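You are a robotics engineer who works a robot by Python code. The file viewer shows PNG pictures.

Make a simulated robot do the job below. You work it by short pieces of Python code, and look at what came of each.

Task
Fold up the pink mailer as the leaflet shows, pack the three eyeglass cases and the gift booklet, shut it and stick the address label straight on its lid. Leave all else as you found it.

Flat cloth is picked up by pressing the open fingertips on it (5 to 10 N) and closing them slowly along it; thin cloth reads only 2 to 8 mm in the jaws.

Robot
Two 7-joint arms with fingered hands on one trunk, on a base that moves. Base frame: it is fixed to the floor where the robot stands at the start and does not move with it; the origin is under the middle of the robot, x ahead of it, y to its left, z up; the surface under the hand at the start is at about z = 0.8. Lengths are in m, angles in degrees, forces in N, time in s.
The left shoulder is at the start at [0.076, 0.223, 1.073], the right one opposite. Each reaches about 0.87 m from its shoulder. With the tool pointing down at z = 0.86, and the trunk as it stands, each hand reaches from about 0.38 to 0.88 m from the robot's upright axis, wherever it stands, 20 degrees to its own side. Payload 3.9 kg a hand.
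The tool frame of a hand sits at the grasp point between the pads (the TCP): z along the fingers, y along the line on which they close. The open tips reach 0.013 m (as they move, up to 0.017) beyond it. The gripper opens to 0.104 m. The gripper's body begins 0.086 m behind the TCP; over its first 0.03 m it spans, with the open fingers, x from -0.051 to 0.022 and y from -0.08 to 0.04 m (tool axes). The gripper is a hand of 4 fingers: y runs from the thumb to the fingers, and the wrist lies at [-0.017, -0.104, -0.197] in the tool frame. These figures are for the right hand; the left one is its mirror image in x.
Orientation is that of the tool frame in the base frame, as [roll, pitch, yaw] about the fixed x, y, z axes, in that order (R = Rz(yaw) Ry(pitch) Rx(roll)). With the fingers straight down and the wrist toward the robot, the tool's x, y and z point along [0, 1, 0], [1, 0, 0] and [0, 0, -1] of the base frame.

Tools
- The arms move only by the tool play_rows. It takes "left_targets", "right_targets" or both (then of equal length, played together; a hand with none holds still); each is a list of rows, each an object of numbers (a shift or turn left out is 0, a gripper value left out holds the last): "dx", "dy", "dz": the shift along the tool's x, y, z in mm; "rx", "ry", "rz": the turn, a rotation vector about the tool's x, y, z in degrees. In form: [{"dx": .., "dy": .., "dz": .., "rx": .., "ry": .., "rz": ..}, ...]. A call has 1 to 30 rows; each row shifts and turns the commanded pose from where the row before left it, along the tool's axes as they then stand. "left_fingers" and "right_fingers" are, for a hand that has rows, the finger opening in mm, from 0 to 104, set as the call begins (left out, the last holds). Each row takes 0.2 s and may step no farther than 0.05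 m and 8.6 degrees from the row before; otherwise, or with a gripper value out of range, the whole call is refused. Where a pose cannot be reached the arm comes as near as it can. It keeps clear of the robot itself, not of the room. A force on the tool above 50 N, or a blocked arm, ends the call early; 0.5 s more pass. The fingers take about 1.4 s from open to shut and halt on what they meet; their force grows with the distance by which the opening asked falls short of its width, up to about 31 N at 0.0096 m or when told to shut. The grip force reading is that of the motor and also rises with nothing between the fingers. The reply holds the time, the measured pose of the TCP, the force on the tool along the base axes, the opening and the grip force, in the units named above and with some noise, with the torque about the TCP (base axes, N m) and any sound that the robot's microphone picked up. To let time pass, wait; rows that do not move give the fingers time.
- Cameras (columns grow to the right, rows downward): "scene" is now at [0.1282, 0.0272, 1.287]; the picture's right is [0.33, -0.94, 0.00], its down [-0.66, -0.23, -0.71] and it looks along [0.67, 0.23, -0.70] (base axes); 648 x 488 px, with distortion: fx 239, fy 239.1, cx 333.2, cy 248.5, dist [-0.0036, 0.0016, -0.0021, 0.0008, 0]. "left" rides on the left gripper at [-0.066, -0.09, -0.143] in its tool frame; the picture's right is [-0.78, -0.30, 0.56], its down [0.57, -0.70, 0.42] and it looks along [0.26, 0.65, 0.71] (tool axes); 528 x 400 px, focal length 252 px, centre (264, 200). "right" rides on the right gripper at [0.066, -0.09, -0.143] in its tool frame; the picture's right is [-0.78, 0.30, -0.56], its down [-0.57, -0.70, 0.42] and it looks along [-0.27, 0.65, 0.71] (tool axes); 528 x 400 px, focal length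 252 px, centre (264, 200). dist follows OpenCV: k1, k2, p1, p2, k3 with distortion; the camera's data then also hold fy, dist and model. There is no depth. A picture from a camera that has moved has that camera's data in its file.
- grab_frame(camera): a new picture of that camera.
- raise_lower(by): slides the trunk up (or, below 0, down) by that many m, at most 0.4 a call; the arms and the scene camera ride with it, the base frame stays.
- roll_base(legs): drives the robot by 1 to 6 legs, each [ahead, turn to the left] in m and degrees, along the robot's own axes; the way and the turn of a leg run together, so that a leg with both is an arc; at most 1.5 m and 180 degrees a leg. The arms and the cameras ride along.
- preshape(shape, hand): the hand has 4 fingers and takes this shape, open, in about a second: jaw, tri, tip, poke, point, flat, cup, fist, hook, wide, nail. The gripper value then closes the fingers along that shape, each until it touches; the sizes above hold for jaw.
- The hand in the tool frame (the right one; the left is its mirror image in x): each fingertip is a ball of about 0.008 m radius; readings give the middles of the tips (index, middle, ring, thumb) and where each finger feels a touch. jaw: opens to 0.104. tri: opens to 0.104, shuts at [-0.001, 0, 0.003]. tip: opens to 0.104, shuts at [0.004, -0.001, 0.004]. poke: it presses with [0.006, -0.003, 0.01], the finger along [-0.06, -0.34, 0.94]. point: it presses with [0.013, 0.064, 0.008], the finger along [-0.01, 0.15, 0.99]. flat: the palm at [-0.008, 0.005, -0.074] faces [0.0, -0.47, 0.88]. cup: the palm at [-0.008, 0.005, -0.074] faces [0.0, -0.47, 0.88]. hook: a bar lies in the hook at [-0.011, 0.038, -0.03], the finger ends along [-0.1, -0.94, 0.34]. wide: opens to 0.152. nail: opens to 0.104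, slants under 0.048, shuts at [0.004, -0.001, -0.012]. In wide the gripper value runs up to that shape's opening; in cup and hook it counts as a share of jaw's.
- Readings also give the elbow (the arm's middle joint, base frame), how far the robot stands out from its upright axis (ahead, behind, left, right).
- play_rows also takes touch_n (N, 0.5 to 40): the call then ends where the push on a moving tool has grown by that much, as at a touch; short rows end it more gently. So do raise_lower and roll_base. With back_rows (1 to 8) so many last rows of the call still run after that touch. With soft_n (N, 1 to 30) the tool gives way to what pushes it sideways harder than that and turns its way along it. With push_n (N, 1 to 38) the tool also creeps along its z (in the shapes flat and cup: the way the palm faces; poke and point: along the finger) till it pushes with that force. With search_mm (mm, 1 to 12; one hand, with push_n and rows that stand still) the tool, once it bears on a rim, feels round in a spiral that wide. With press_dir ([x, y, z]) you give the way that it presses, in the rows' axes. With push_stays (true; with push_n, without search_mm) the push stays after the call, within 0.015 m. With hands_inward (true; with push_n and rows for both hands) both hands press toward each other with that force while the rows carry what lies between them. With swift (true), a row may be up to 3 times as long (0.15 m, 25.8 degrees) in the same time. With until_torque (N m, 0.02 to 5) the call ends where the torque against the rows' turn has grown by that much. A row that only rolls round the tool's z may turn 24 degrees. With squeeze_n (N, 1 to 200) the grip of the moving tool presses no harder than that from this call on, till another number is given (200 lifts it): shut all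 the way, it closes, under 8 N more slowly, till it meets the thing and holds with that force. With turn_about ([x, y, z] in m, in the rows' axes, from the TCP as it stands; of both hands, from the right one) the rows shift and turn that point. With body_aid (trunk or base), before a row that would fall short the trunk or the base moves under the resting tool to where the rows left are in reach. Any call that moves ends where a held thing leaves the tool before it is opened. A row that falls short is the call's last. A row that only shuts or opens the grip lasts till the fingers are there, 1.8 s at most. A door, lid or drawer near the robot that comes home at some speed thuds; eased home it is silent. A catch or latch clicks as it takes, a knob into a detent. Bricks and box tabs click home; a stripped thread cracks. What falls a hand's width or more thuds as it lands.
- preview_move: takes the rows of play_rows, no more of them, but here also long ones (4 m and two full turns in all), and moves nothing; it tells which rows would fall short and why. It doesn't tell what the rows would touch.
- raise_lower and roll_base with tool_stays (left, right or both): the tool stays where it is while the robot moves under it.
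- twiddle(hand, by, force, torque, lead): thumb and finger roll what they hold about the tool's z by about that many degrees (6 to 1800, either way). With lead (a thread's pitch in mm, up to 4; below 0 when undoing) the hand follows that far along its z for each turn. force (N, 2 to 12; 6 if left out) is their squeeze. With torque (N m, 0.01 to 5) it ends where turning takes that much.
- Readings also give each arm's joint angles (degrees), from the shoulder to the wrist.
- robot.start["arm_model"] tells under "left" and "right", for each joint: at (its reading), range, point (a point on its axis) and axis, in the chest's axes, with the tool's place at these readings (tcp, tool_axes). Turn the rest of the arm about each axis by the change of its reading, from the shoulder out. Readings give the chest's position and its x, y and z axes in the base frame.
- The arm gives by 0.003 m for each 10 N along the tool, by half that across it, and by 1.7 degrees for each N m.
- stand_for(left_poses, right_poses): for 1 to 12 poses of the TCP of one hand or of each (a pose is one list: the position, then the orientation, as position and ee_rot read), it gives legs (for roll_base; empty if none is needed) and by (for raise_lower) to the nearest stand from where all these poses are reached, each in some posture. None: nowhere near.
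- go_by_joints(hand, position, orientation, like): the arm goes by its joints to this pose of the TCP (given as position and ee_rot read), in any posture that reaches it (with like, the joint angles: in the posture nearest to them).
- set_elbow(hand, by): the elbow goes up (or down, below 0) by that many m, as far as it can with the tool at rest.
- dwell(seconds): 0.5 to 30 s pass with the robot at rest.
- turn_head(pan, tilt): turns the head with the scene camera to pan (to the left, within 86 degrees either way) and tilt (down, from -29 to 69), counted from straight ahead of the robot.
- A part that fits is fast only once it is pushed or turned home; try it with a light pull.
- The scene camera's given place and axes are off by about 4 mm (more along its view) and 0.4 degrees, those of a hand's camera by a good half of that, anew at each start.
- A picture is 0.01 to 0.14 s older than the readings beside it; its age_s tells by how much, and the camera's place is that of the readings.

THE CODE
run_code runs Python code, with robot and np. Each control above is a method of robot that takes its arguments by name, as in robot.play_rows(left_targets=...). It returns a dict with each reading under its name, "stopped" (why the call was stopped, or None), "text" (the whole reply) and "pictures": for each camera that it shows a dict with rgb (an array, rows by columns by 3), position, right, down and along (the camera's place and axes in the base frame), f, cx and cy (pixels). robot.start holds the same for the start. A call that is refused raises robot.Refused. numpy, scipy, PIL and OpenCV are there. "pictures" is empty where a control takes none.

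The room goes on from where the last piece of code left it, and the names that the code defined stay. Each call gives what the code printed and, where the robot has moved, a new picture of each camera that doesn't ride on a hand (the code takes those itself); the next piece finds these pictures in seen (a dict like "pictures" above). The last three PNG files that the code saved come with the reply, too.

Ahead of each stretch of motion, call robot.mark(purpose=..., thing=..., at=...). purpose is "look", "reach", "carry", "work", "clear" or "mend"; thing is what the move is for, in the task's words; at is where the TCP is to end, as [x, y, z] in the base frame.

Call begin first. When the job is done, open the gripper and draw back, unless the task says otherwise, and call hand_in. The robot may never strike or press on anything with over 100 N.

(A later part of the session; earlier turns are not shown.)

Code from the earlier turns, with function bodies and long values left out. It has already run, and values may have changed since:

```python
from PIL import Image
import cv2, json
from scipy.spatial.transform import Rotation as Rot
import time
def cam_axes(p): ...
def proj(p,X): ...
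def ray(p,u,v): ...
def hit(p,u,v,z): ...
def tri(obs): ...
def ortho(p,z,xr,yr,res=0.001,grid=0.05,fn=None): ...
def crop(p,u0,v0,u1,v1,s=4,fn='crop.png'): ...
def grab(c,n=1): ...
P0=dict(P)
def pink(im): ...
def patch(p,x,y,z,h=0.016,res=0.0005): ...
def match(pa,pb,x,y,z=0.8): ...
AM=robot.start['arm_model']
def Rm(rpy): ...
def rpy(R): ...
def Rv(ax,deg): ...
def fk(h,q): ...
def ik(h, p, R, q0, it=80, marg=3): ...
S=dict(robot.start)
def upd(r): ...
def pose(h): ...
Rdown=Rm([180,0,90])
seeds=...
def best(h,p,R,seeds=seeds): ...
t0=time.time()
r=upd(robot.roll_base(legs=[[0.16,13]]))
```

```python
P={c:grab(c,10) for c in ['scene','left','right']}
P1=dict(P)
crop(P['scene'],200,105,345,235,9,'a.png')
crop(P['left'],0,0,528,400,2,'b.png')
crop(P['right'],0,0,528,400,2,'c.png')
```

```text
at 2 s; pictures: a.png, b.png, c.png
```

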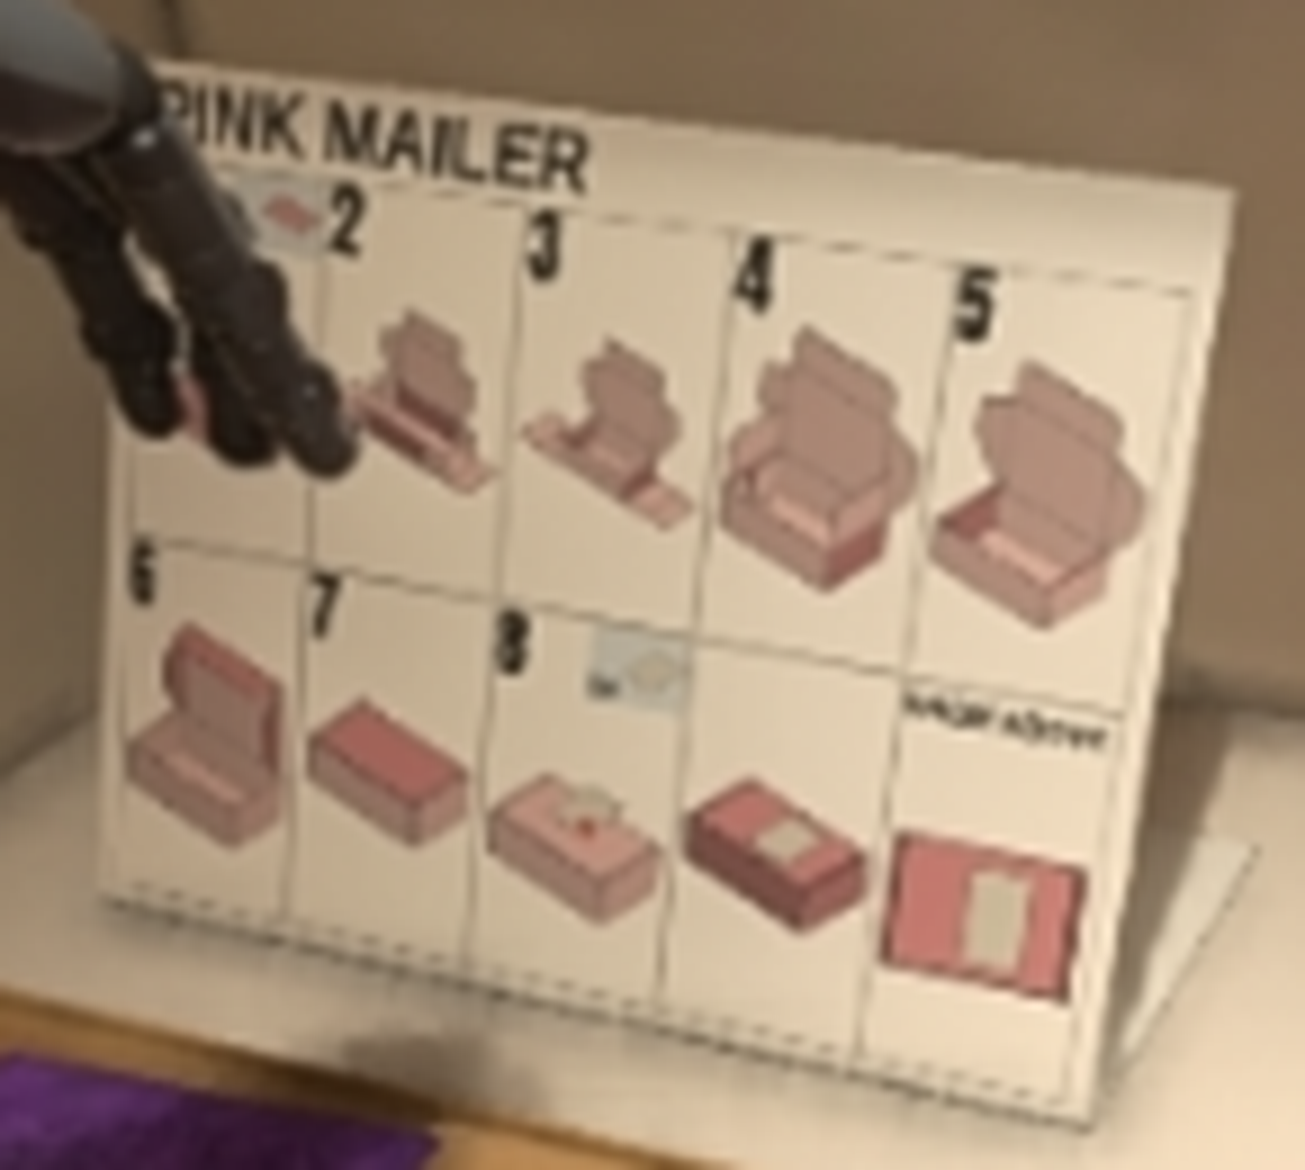

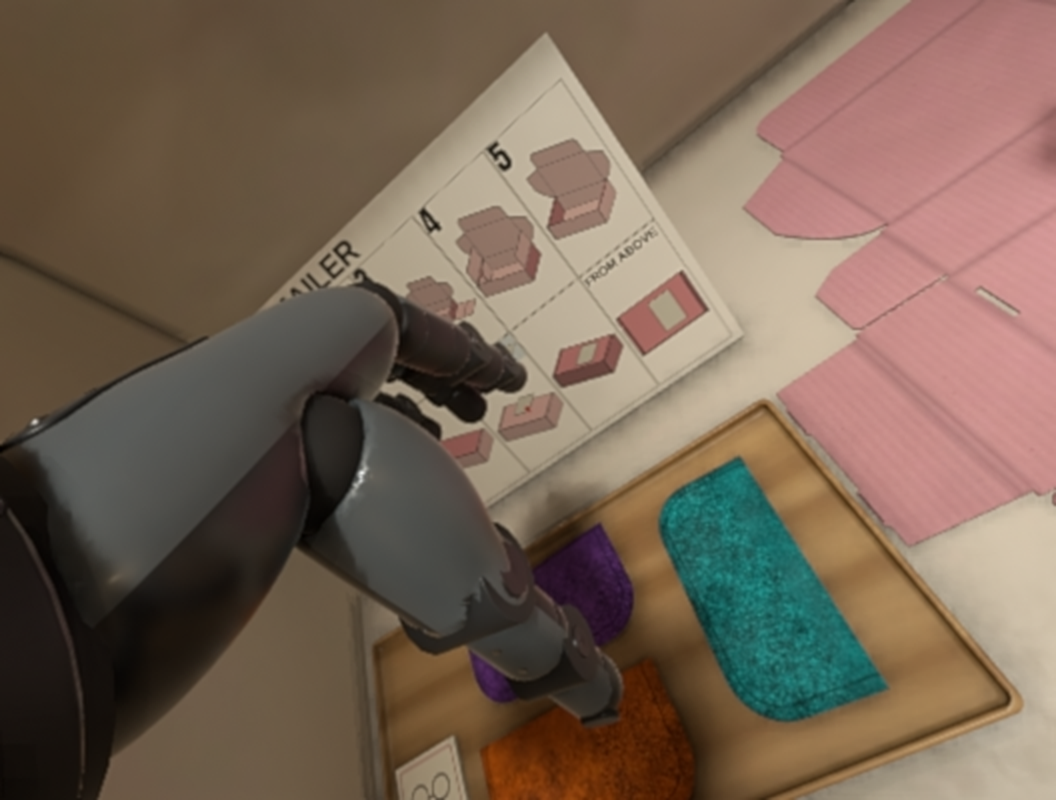

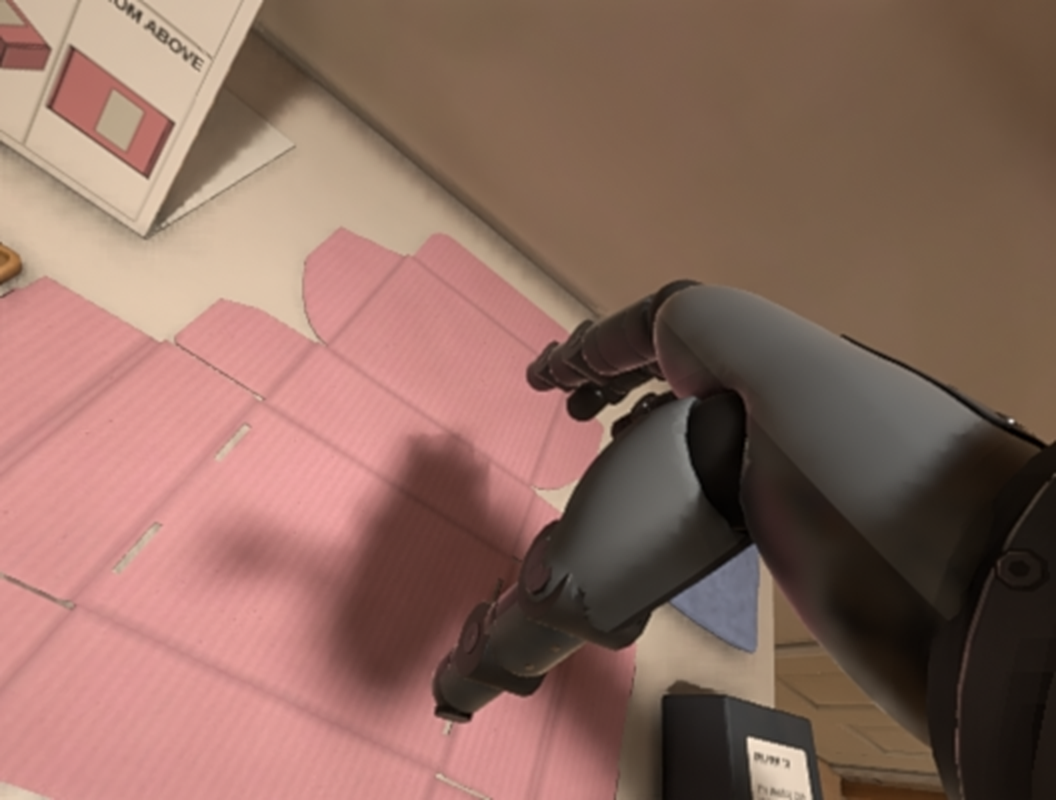

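```python
crop(P['left'],190,30,380,250,6,'a.png')
crop(P['right'],0,0,150,130,7,'b.png')
TH=np.radians(13.0)
C0=np.array([0.672,0.129,0.797])
RB=Rv([0,0,1],13.0)
def B2W(b): return C0+np.asarray(b,float)@RB.T
def W2B(w): return (np.asarray(w,float)-C0)@RB
def orthoB(p,w,ur,vr,res=0.001,grid=0.05,fn=None):
    xs=np.arange(ur[1],ur[0],-res); ys=np.arange(vr[1],vr[0],-res)
    X=np.stack(list(np.meshgrid(xs,ys,indexing='ij'))+[np.full((len(xs),len(ys)),w)],-1)
    Xw=B2W(X); uv=proj(p,Xw).astype(np.float32)
    bad=((Xw-p['position'])@p['along'])<0.01; uv[bad]=-100
    im=np.ascontiguousarray(cv2.remap(p['rgb'],uv[...,0],uv[...,1],cv2.INTER_CUBIC))
    if grid:
        gx=np.arange(np.ceil(ur[0]/grid)*grid,ur[1],grid); gy=np.arange(np.ceil(vr[0]/grid)*grid,vr[1],grid)
        for x in gx:
            r=int(round((ur[1]-x)/res)); cv2.putText(im,f'{x:.2f}',(2,r+4),0,0.4,(0,0,255),1)
            for y in gy:
                c=int(round((vr[1]-y)/res)); cv2.drawMarker(im,(c,r),(0,0,255),cv2.MARKER_CROSS,5,1)
        for y in gy:
            c=int(round((vr[1]-y)/res)); cv2.putText(im,f'{y:.2f}',(c-14,12),0,0.4,(0,0,255),1)
    if fn: Image.fromarray(im).save(fn)
    return im
orthoB(P['scene'],0,(-0.26,0.45),(-0.55,0.8),0.001,fn='c.png')
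```

```text
at 2 s; pictures: a.png, b.png, c.png
```

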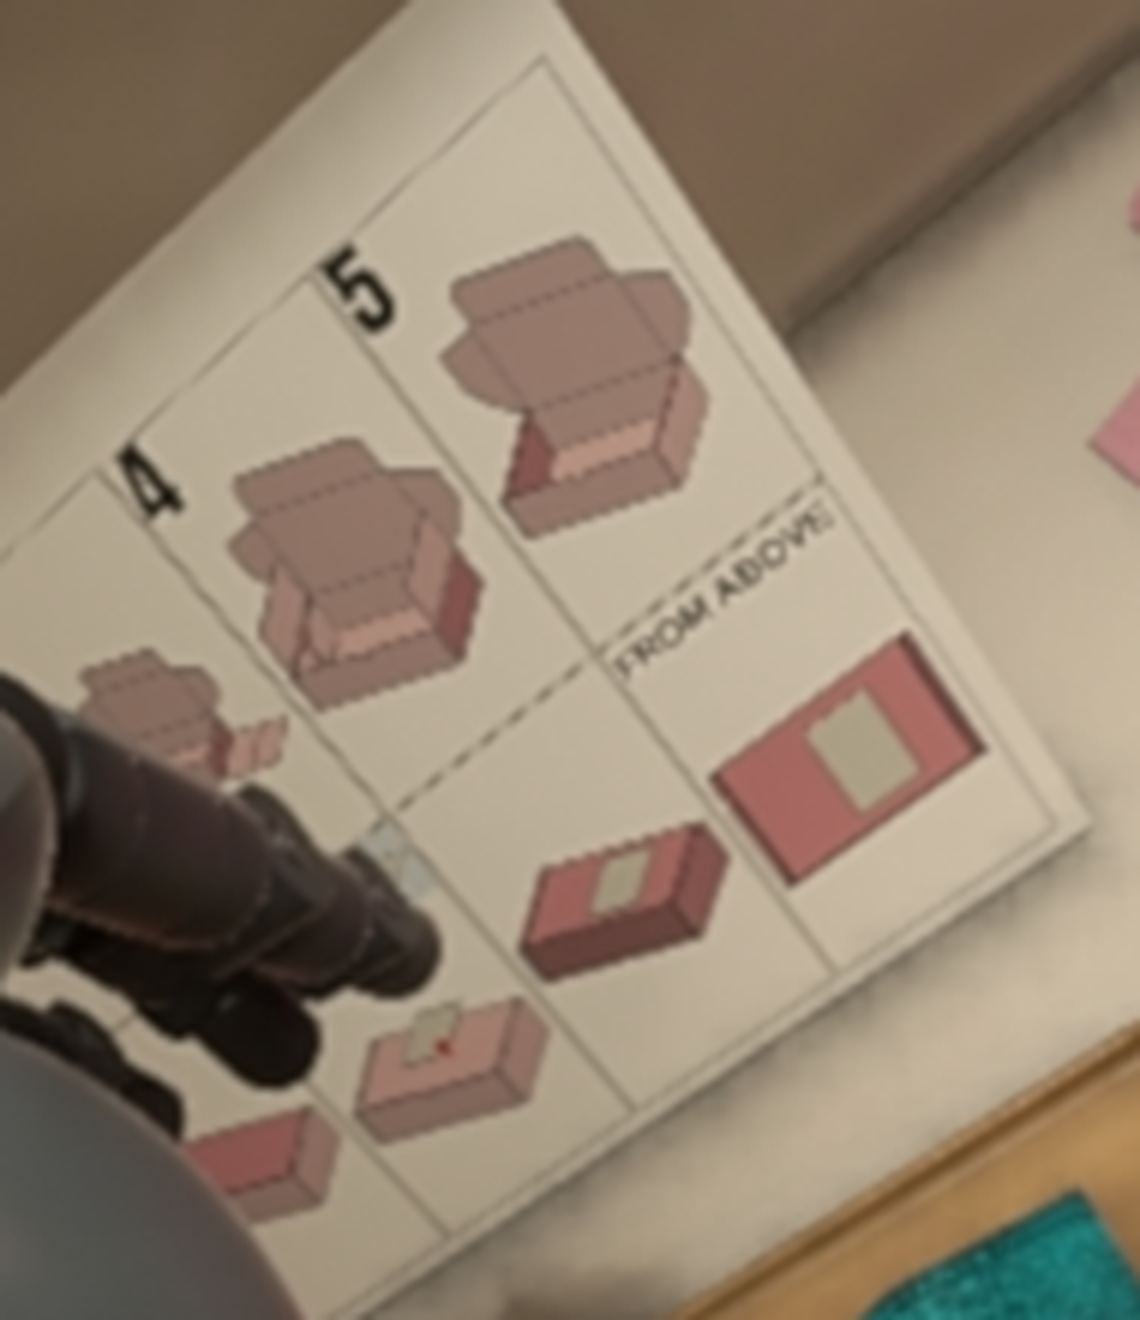

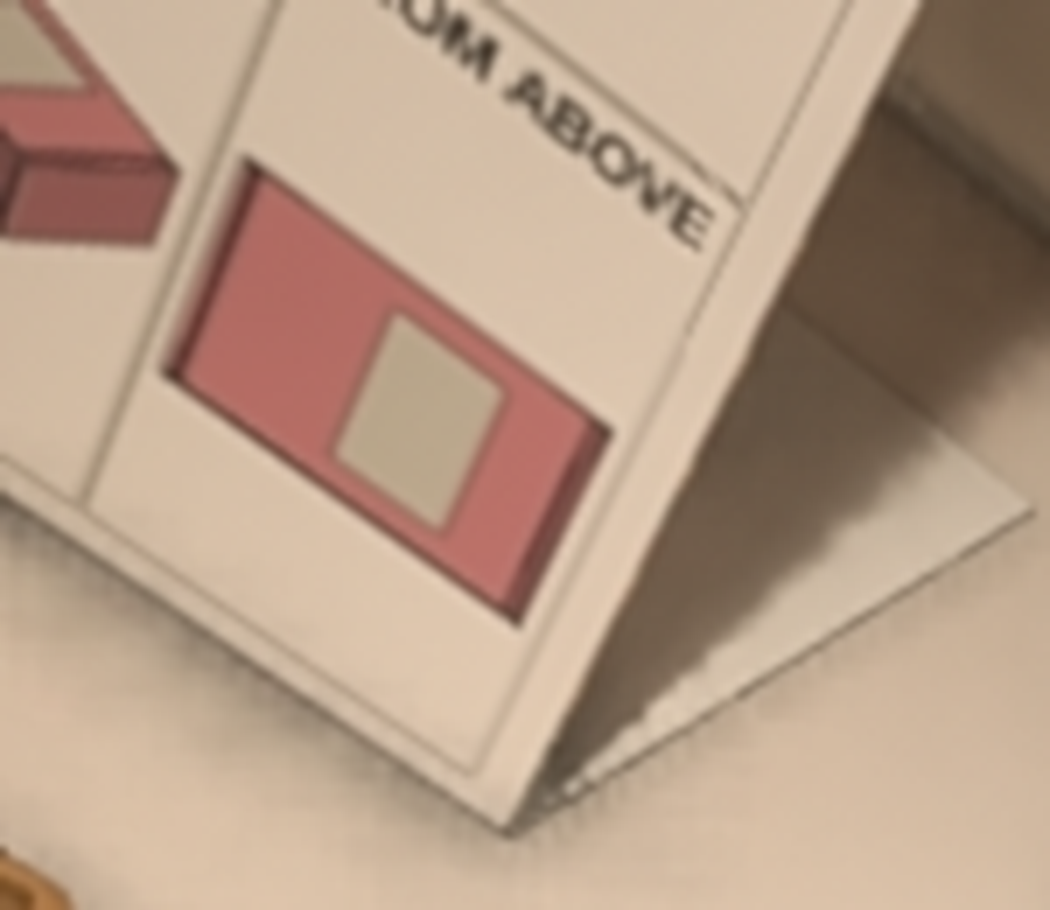

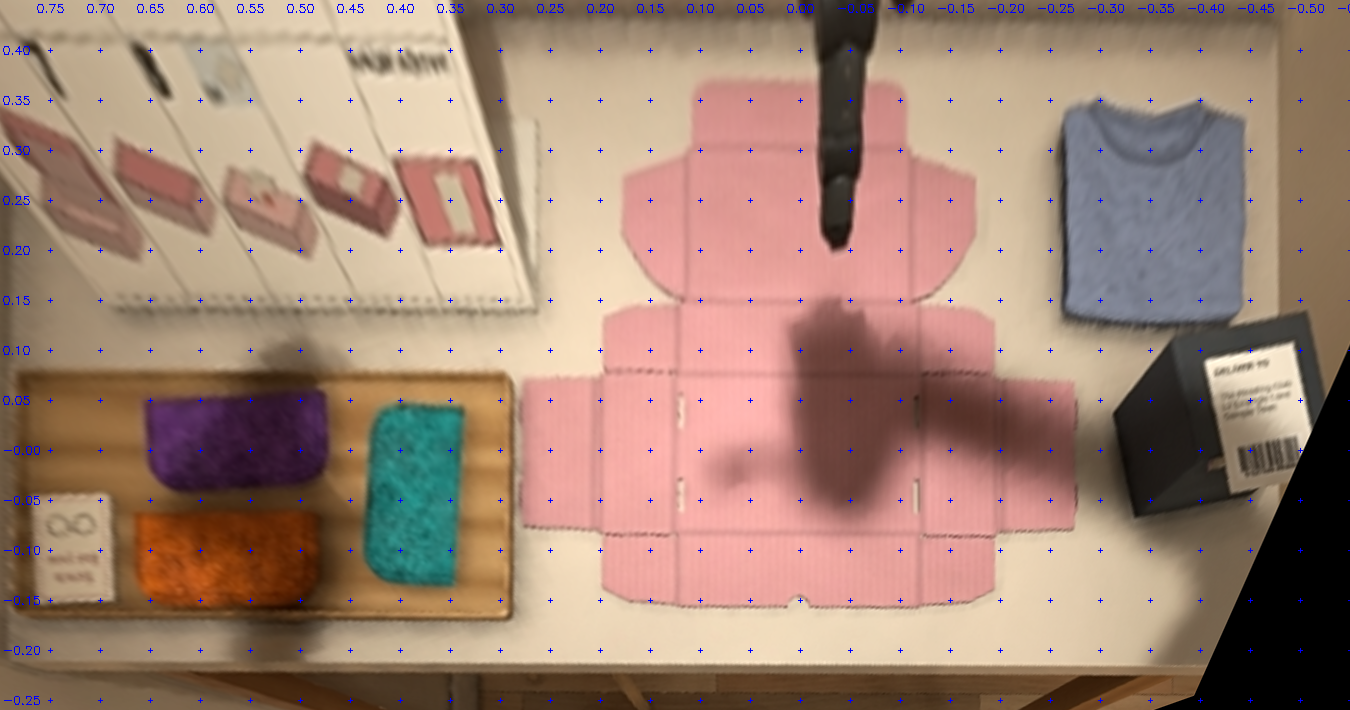

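```python
orthoB(P0['right'],0,(-0.18,0.40),(-0.31,0.31),0.0005,fn='a.png')
orthoB(P1['right'],0,(-0.18,0.40),(-0.31,0.31),0.0005,fn='b.png')
orthoB(P0['left'],0,(-0.18,0.40),(-0.31,0.31),0.0005,fn='c.png')
```

```text
at 2 s; pictures: a.png, b.png, c.png
```

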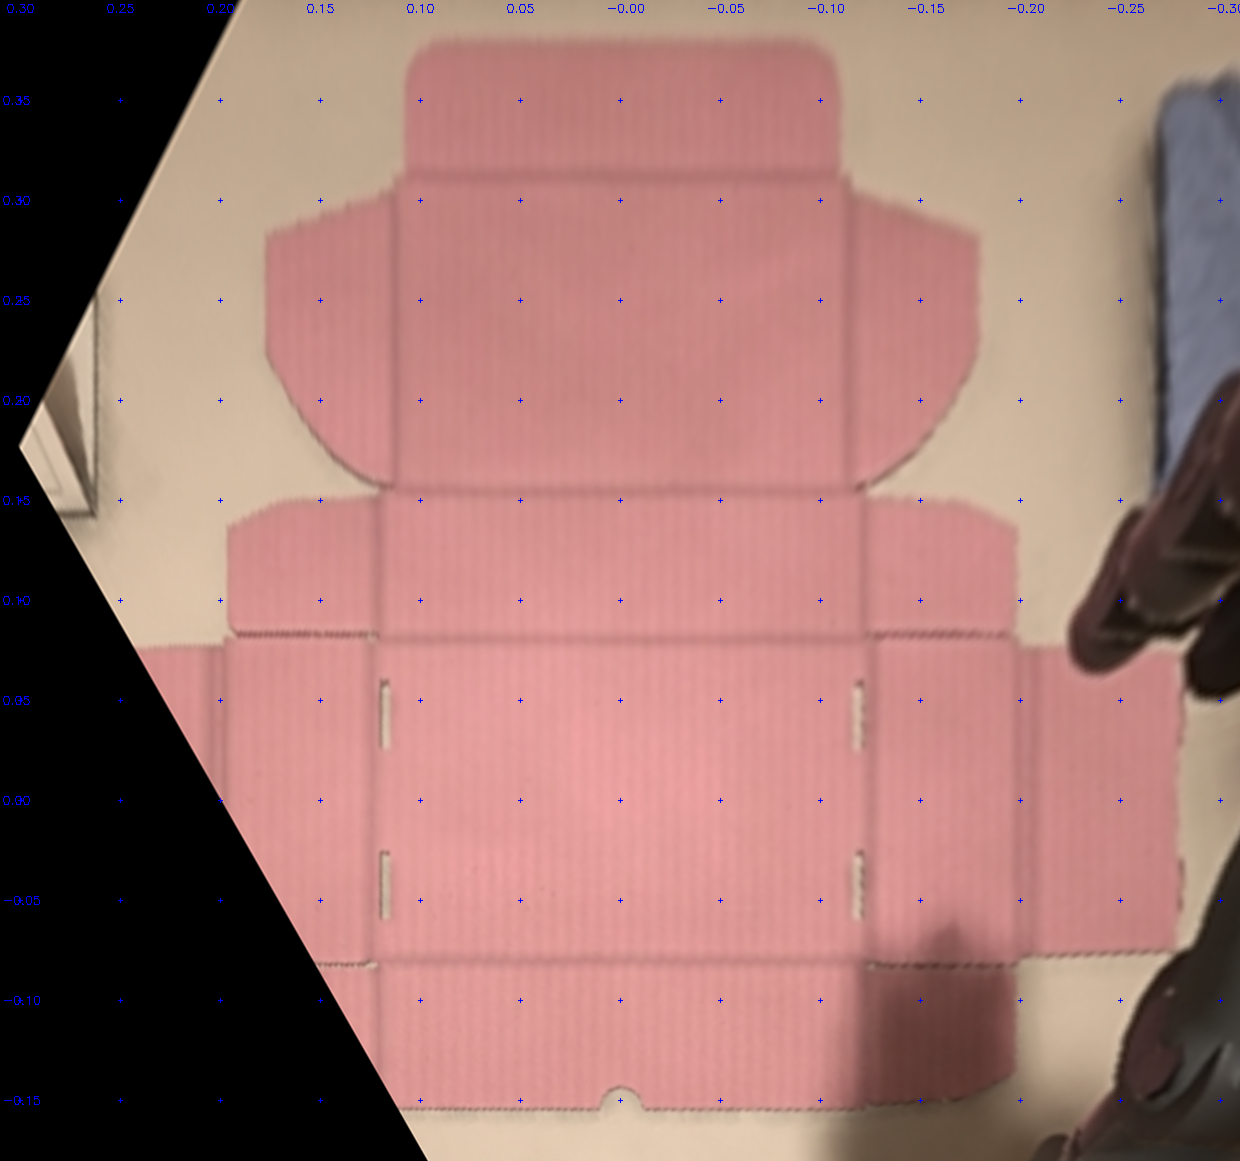

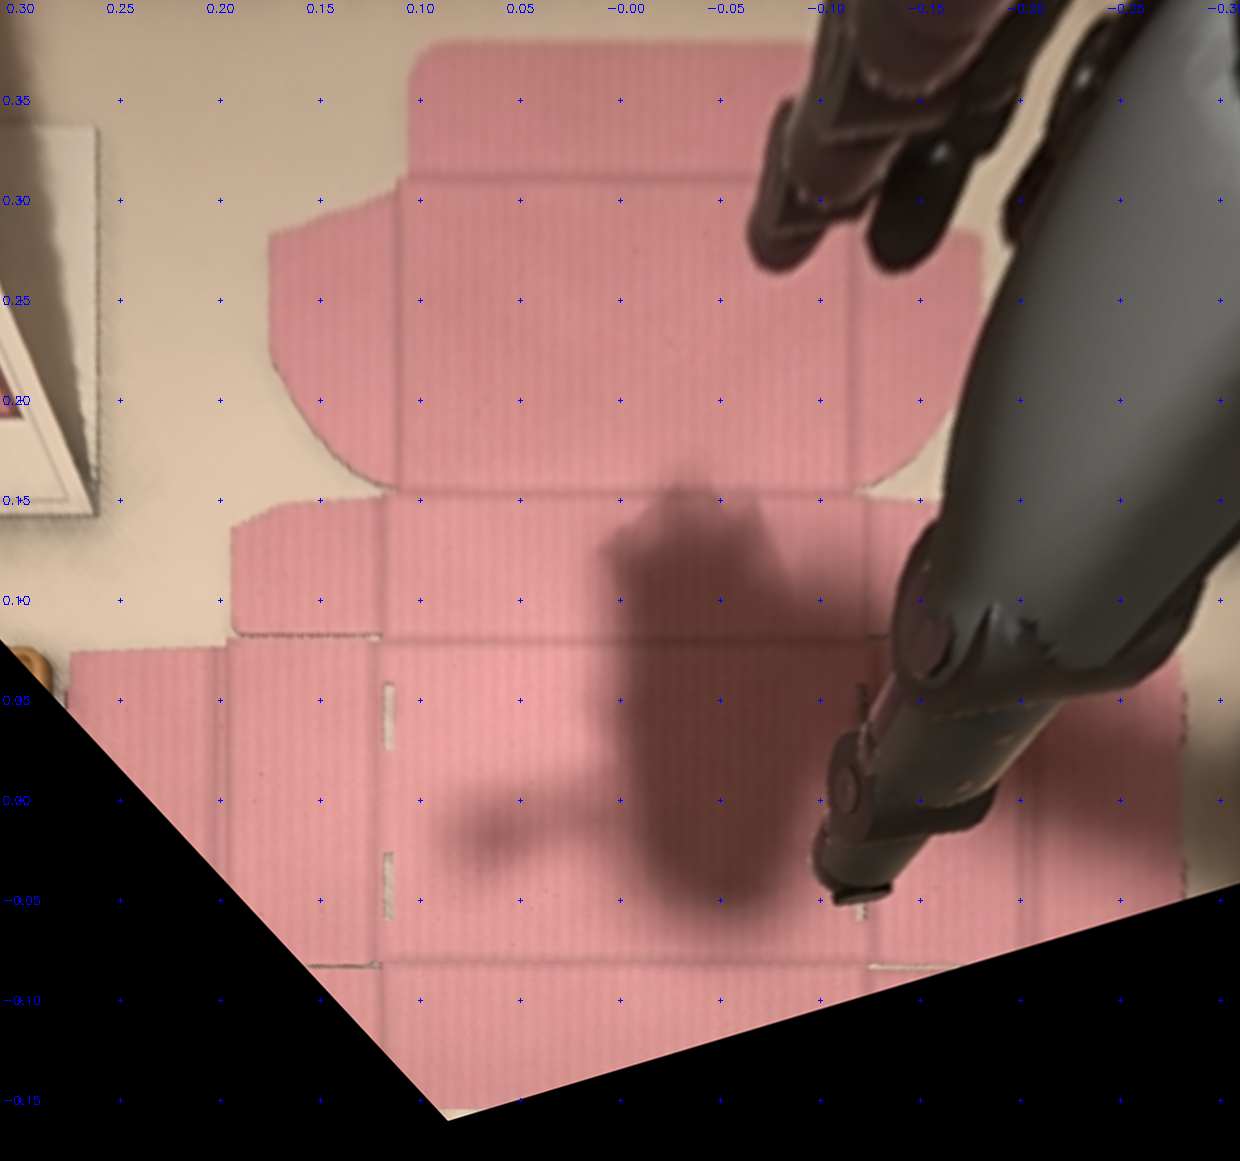

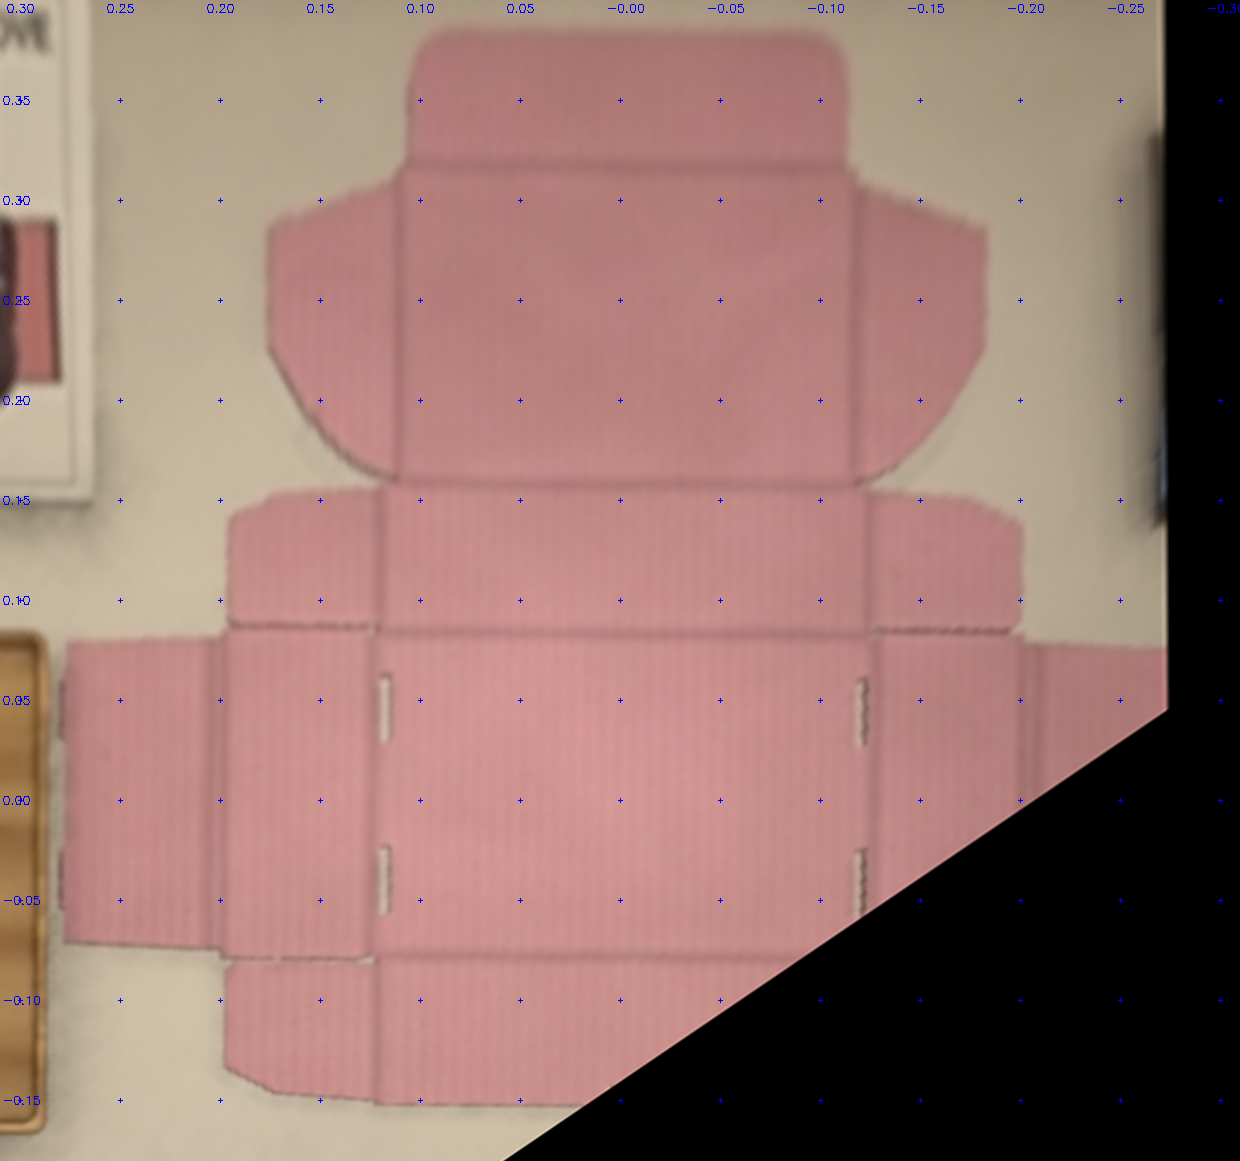

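```python
from scipy.spatial.transform import Slerp
def ori(yaw=0,tilt=0,roll=0):
    # box frame. tilt>0: fingers swing ahead (wrist lower); roll>0: fingers swing to the hand's left
    return Rv([0,0,1],yaw)@Rv([1,0,0],roll)@Rv([0,1,0],-tilt)@Rdown
def poseB(h):
    p,R=pose(h); return W2B(p),RB.T@R
def rows_from(p,R,path):
    rows=[]
    for p2,R2 in path:
        d=R.T@(np.asarray(p2)-p)*1000; rv=np.degrees(Rot.from_matrix(R.T@R2).as_rotvec())
        rows.append(dict(dx=float(d[0]),dy=float(d[1]),dz=float(d[2]),rx=float(rv[0]),ry=float(rv[1]),rz=float(rv[2])))
        p,R=np.asarray(p2,float),R2
    return rows
def seglen(a,b,step,ang):
    return max(np.linalg.norm(np.asarray(b[0])-a[0])/step, np.degrees(Rot.from_matrix(a[1].T@b[1]).magnitude())/ang)
def resample(start,wps,step=0.03,ang=7,n=None):
    P_=[start]+[(np.asarray(p,float),R) for p,R in wps]
    L=np.array([max(seglen(P_[i],P_[i+1],step,ang),1e-6) for i in range(len(wps))]); c=np.r_[0,np.cumsum(L)]
    if n is None: n=max(1,int(np.ceil(c[-1]-1e-6)))
    sl=Slerp(c,Rot.from_matrix(np.array([R for p,R in P_]))); pp=np.array([p for p,R in P_])
    ts=np.clip(np.linspace(0,c[-1],n+1)[1:],0,c[-1])
    return [(np.array([np.interp(t,c,pp[:,k]) for k in range(3)]),sl(t).as_matrix()) for t in ts]
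def plan(L=None,R=None,step=0.03,ang=7,n=None,start={}):
    W={'left':L,'right':R}; W={h:w for h,w in W.items() if w is not None}
    st={h:start.get(h) or poseB(h) for h in W}
    if n is None: n=max(len(resample(st[h],w,step,ang)) for h,w in W.items())
    return {h+'_targets':rows_from(*st[h],resample(st[h],w,step,ang,n)) for h,w in W.items()}
def prev(L=None,R=None,**k):
    pl=plan(L,R,**k); r=robot.preview_move(**pl); print(len(list(pl.values())[0]),'rows:',r['text'])
def report(hs=('left','right')):
    for h in hs:
        p,R=poseB(h)
        print(h,'B',np.round(p,4),'z',np.round(R[:,2],2),'F',np.round(np.array(S[h+'_force'])@RB,1),'w',S[h+'_grip_width'],'gf',S[h+'_gripper_force'],'q',np.round(S[h+'_joint angles']).astype(int).tolist())
def extra(r):
    keys=set(robot.start.keys())
    for l in r['text'].split('\n'):
        if l.split(':')[0] not in keys: print('  >',l)
def go(L=None,R=None,step=0.03,ang=7,n=None,start={},hold=0,quiet=False,**k):
    pl=plan(L,R,step,ang,n,start)
    for key in pl: pl[key]=pl[key]+[{}]*hold
    N=len(list(pl.values())[0])
    for i in range(0,N,30):
        r=upd(robot.play_rows(**{key:v[i:i+30] for key,v in pl.items()},**k))
        if r['stopped']: break
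    if not quiet:
        if r['stopped']: print('STOPPED',r['stopped'])
        extra(r); report([key.split('_')[0] for key in pl])
    return r
def mark(purpose,thing,b): robot.mark(purpose=purpose,thing=thing,at=[round(float(x),3) for x in B2W(b)])
def tips(h):
    p,R=poseB(h); return p+np.array(S[h+'_fingertips'])@R.T
report()
for yaw,tilt,v in [(0,20,-0.06),(0,20,-0.1),(20,20,-0.08),(0,10,-0.08)]:
    print(yaw,tilt,v); prev(R=[([-0.13,v,0.08],ori(yaw,tilt)),([-0.14,v,0.012],ori(yaw,tilt))])
for yaw in [-45,-70,-90]:
    print(yaw); prev(L=[([0,0.06,0.1],ori(yaw)),([0,0.06,0.012],ori(yaw))])
```

```text
left B [-0.0616  0.3987  0.2871] z [ 0. -0. -1.] F [-0.1 -0.3  0. ] w 0.1034 gf 0.0 q [17, 73, 27, 125, 78, -105, 31]
right B [-0.0199 -0.0028  0.2459] z [-0. -0. -1.] F [-0.8  0.3 -0.4] w 0.1036 gf 0.1 q [91, 53, -54, 105, -109, 96, -112]
0 20 -0.06
10 rows: every row is in reach
right fingertips at the last pose, as now bent (base frame): [[0.602, 0.064, 0.826], [0.608, 0.042, 0.825], [0.612, 0.018, 0.829], [0.495, 0.027, 0.787]]
0 20 -0.1
10 rows: right hand would fall short: row 7, 8 (row 7: joint 1, 4 at its end (1 is at the shoulder); short by 0.018 m and 2.0 degrees; the last pose is in reach with the trunk moved by 0.05 m; with body_aid the robot looks for a place from which the rows are in reach)
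right fingertips at the last pose, as now bent (base frame): [[0.611, 0.025, 0.826], [0.617, 0.003, 0.825], [0.621, -0.02, 0.829], [0.504, -0.012, 0.787]]
20 20 -0.08
10 rows: right hand would fall short: row 6, 7, 8, 9, 10 (row 6: joint 4 at its end (1 is at the shoulder); short by 0.015 m and 2.0 degrees; the last pose is in reach with the trunk moved by 0.05 m; with body_aid the robot looks for a place from which the rows are in reach)
right fingertips at the last pose, as now bent (base frame): [[0.595, 0.061, 0.826], [0.608, 0.043, 0.825], [0.62, 0.022, 0.829], [0.507, -0.01, 0.787]]
0 10 -0.08
10 rows: every row is in reach
right fingertips at the last pose, as now bent (base frame): [[0.608, 0.045, 0.816], [0.615, 0.023, 0.815], [0.619, 0.0, 0.819], [0.496, 0.007, 0.797]]
-45
16 rows: every row is in reach
left fingertips at the last pose, as now bent (base frame): [[0.703, 0.145, 0.805], [0.716, 0.164, 0.804], [0.728, 0.184, 0.808], [0.608, 0.218, 0.807]]
-70
16 rows: every row is in reach
left fingertips at the last pose, as now bent (base frame): [[0.681, 0.131, 0.805], [0.701, 0.142, 0.804], [0.721, 0.155, 0.808], [0.627, 0.237, 0.807]]
-90
16 rows: every row is in reach
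left fingertips at the last pose, as now bent (base frame): [[0.66, 0.127, 0.805], [0.683, 0.131, 0.804], [0.707, 0.136, 0.808], [0.646, 0.245, 0.807]]
at 2 s; pictures: scene
```

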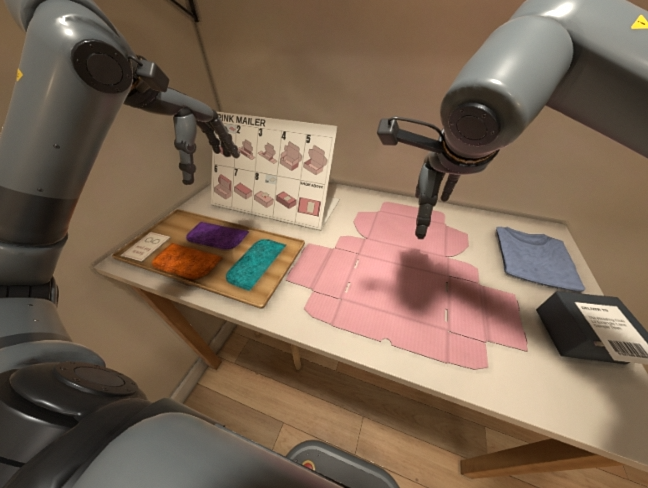

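```python
mark('reach','pink mailer',[-0.14,-0.06,0.06])
upd(robot.raise_lower(by=0.08))
r=upd(robot.preshape(shape='nail',hand='right')); extra(r)
print(S['right_fingertips'],S['right_grip_width'])
Lw=[([-0.03,0.2,0.2],ori(-40)),([0,0.07,0.06],ori(-75))]
Rw=[([-0.10,-0.06,0.18],ori(0,10)),([-0.14,-0.06,0.06],ori(0,20))]
prev(L=Lw,R=Rw)
```

```text
[[0.0117, 0.0582, 0.0035], [-0.0108, -0.0026, -0.0445], [-0.0307, -0.0078, -0.0525], [0.0003, -0.0603, 0.0019]] 0.0983
16 rows: every row is in reach
left fingertips at the last pose, as now bent (base frame): [[0.672, 0.14, 0.852], [0.693, 0.15, 0.851], [0.714, 0.161, 0.855], [0.627, 0.251, 0.854]]
right fingertips at the last pose, as now bent (base frame): [[0.6, 0.061, 0.874], [0.534, 0.023, 0.898], [0.532, 0.003, 0.904], [0.494, 0.025, 0.836]]
at 4 s; pictures: scene
```

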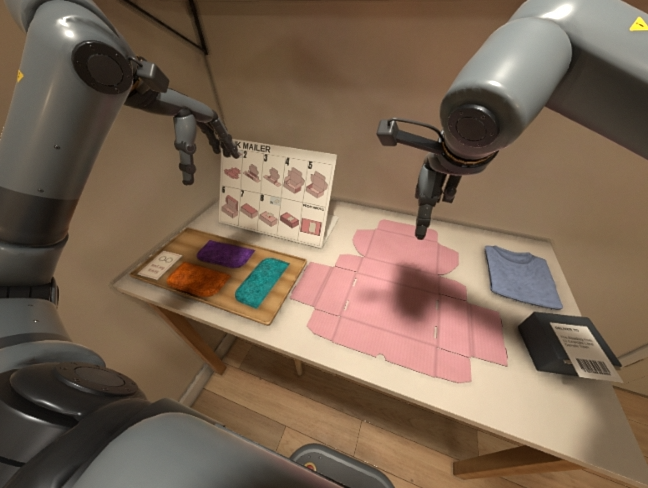

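```python
P2={c:grab(c,4) for c in ['scene','left','right']}
go(L=Lw,R=Rw,left_fingers=40,right_fingers=45)
print(S['right_fingertips'],S['left_fingertips'])
P={c:grab(c,4) for c in ['scene','left','right']}; P3=dict(P)
crop(P['left'],0,0,528,400,2,'a.png')
crop(P['right'],0,0,528,400,2,'b.png')
crop(P['scene'],200,130,345,255,7,'c.png')
```

```text
> left joints allow a turn about the tool's z of: [170.0, -120.0]
  > right joints allow a turn about the tool's z of: [320.0, -20.0]
left B [-0.0018  0.0722  0.0596] z [ 0.  0. -1.] F [-0.  -0.6  0.3] w 0.0406 gf 0.1 q [33, 44, -37, 113, 70, -71, -21]
right B [-0.1407 -0.0609  0.0605] z [ 0.34  0.   -0.94] F [-0.4  0.4 -0.1] w 0.0445 gf 0.1 q [101, 41, -113, 142, -154, 93, -45]
[[0.0096, 0.0284, -0.0116], [-0.0111, -0.004, -0.0462], [-0.0308, -0.0072, -0.0538], [0.0, -0.0312, -0.0133]] [[-0.0087, 0.0285, 0.0034], [0.0109, 0.0263, 0.0044], [0.0321, 0.0282, 0.0001], [-0.0011, -0.0286, 0.0037]]
at 8 s; pictures: scene, a.png, b.png, c.png
```

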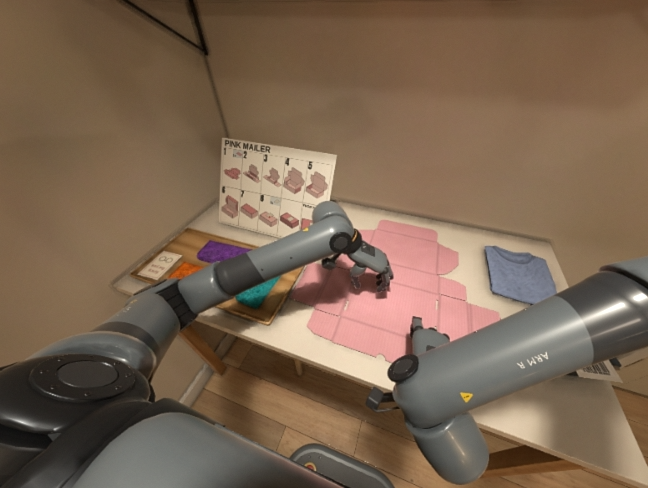

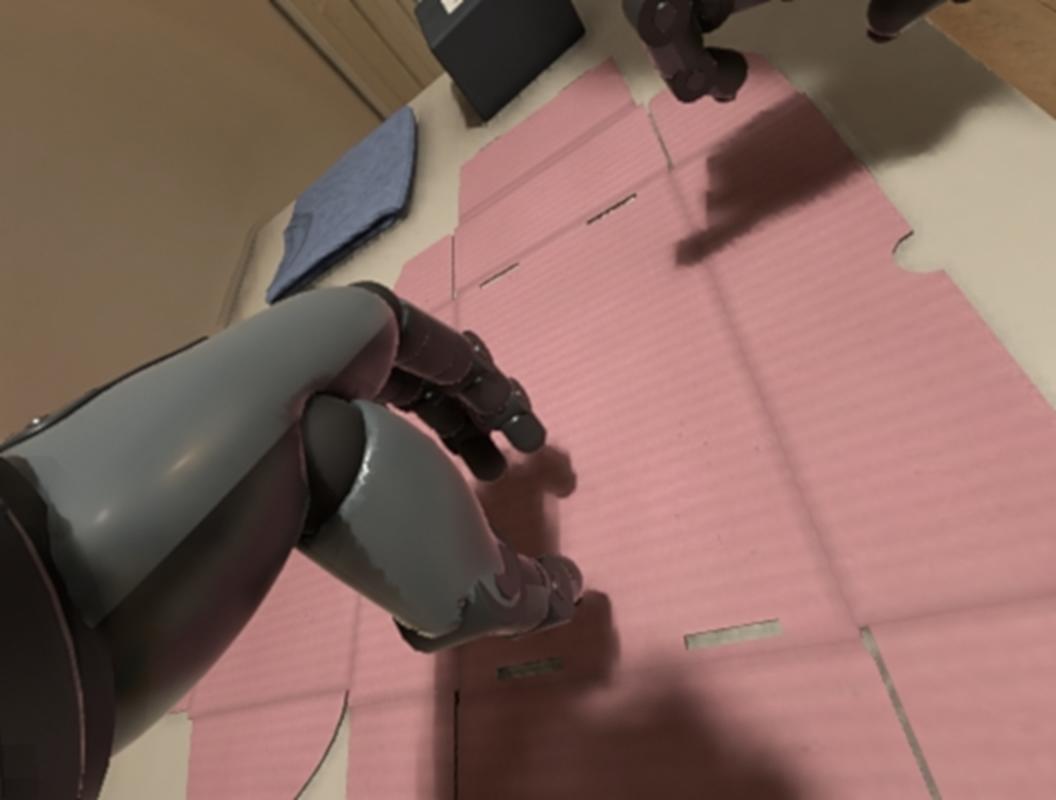

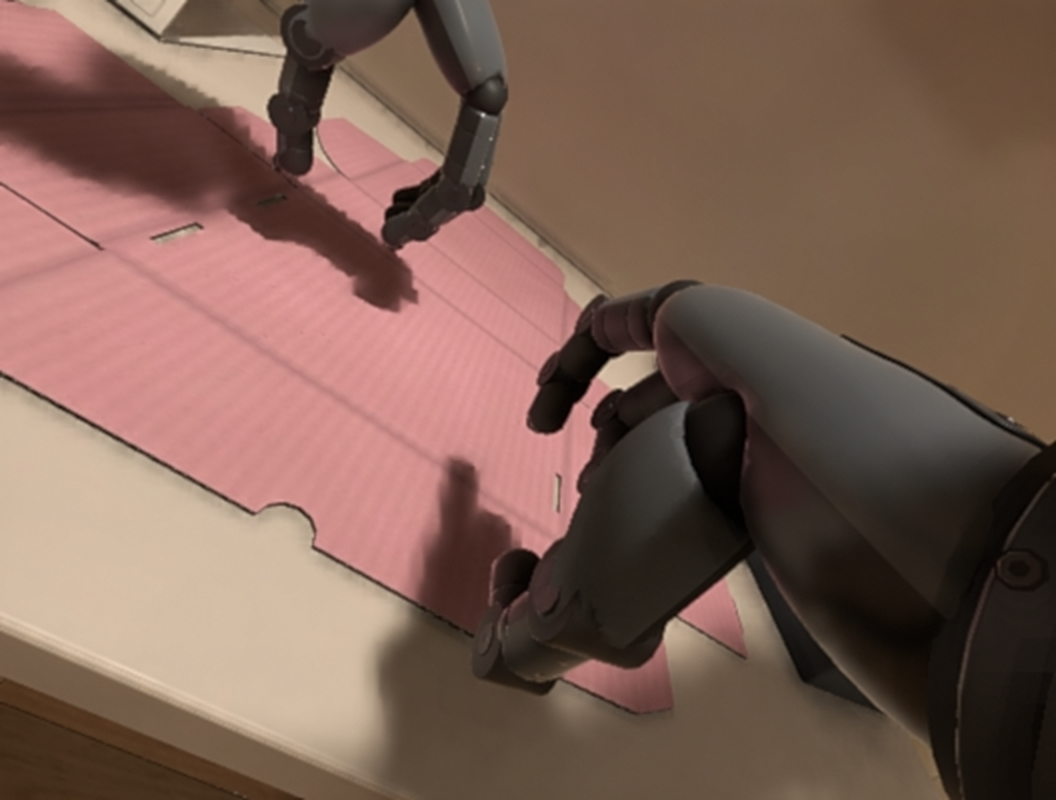

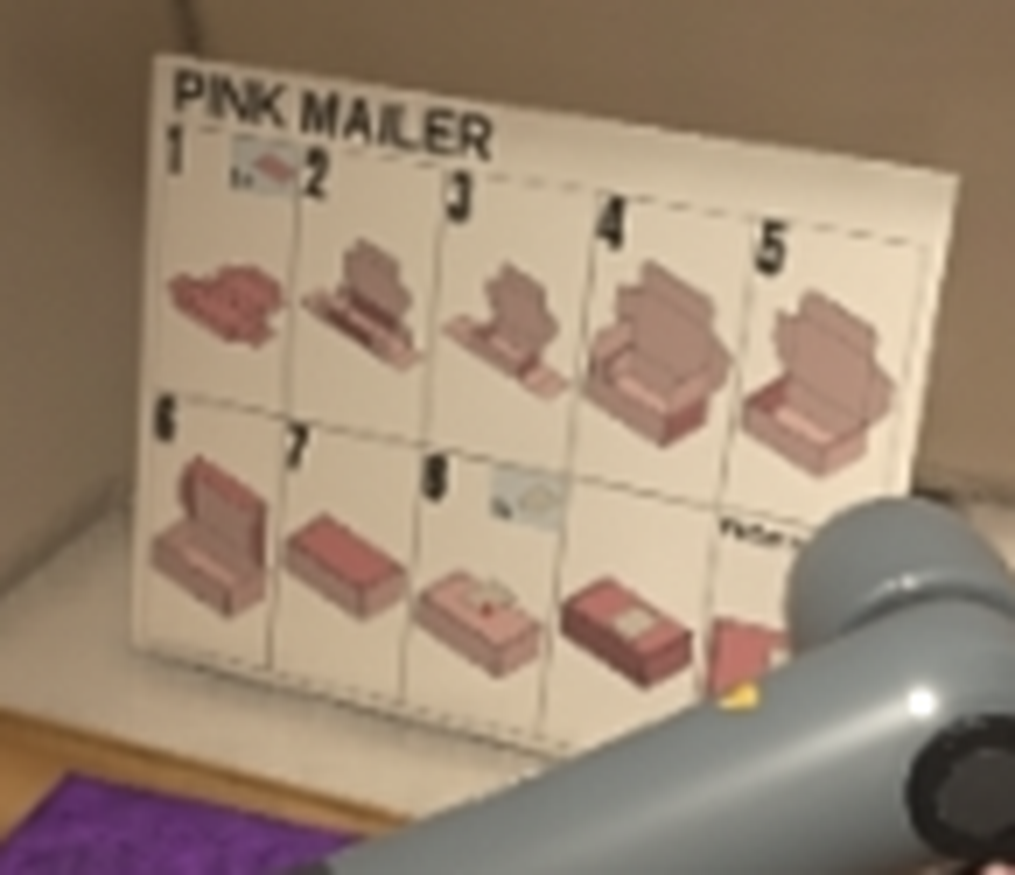

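```python
def drawpts(p,ptsB,col=(0,255,0),box=None,s=8,fn='a.png',rad=None,gamma=0.6):
    u0,v0,u1,v1=box
    im=Image.fromarray((255*(p['rgb']/255.)**gamma).astype(np.uint8)).crop(box); im=np.array(im.resize((im.width*s,im.height*s),Image.LANCZOS))
    for b in ptsB:
        w=B2W(b); uv=proj(p,w); c=(int((uv[0]-u0+0.5)*s),int((uv[1]-v0+0.5)*s))
        cv2.drawMarker(im,c,col,cv2.MARKER_CROSS,8,1)
        if rad: cv2.circle(im,c,int(rad*p['f']/((w-p['position'])@p['along'])*s),col,1)
    Image.fromarray(im).save(fn)
pl=grab('left',10); pr=grab('right',10)
print(tips('right'))
drawpts(pl,tips('right'),box=(300,0,490,80),s=8,rad=0.008,fn='a.png')
drawpts(pr,tips('right'),box=(200,130,350,360),s=5,rad=0.008,fn='b.png')
drawpts(pr,tips('left'),box=(120,0,270,140),s=7,rad=0.008,fn='c.png')
```

```text
[[-0.11793282 -0.05134069  0.08106776]
 [-0.16010137 -0.07218952  0.10257474]
 [-0.16565217 -0.09192029  0.10857267]
 [-0.17456844 -0.0609746   0.06244508]]
at 8 s; pictures: a.png, b.png, c.png
```

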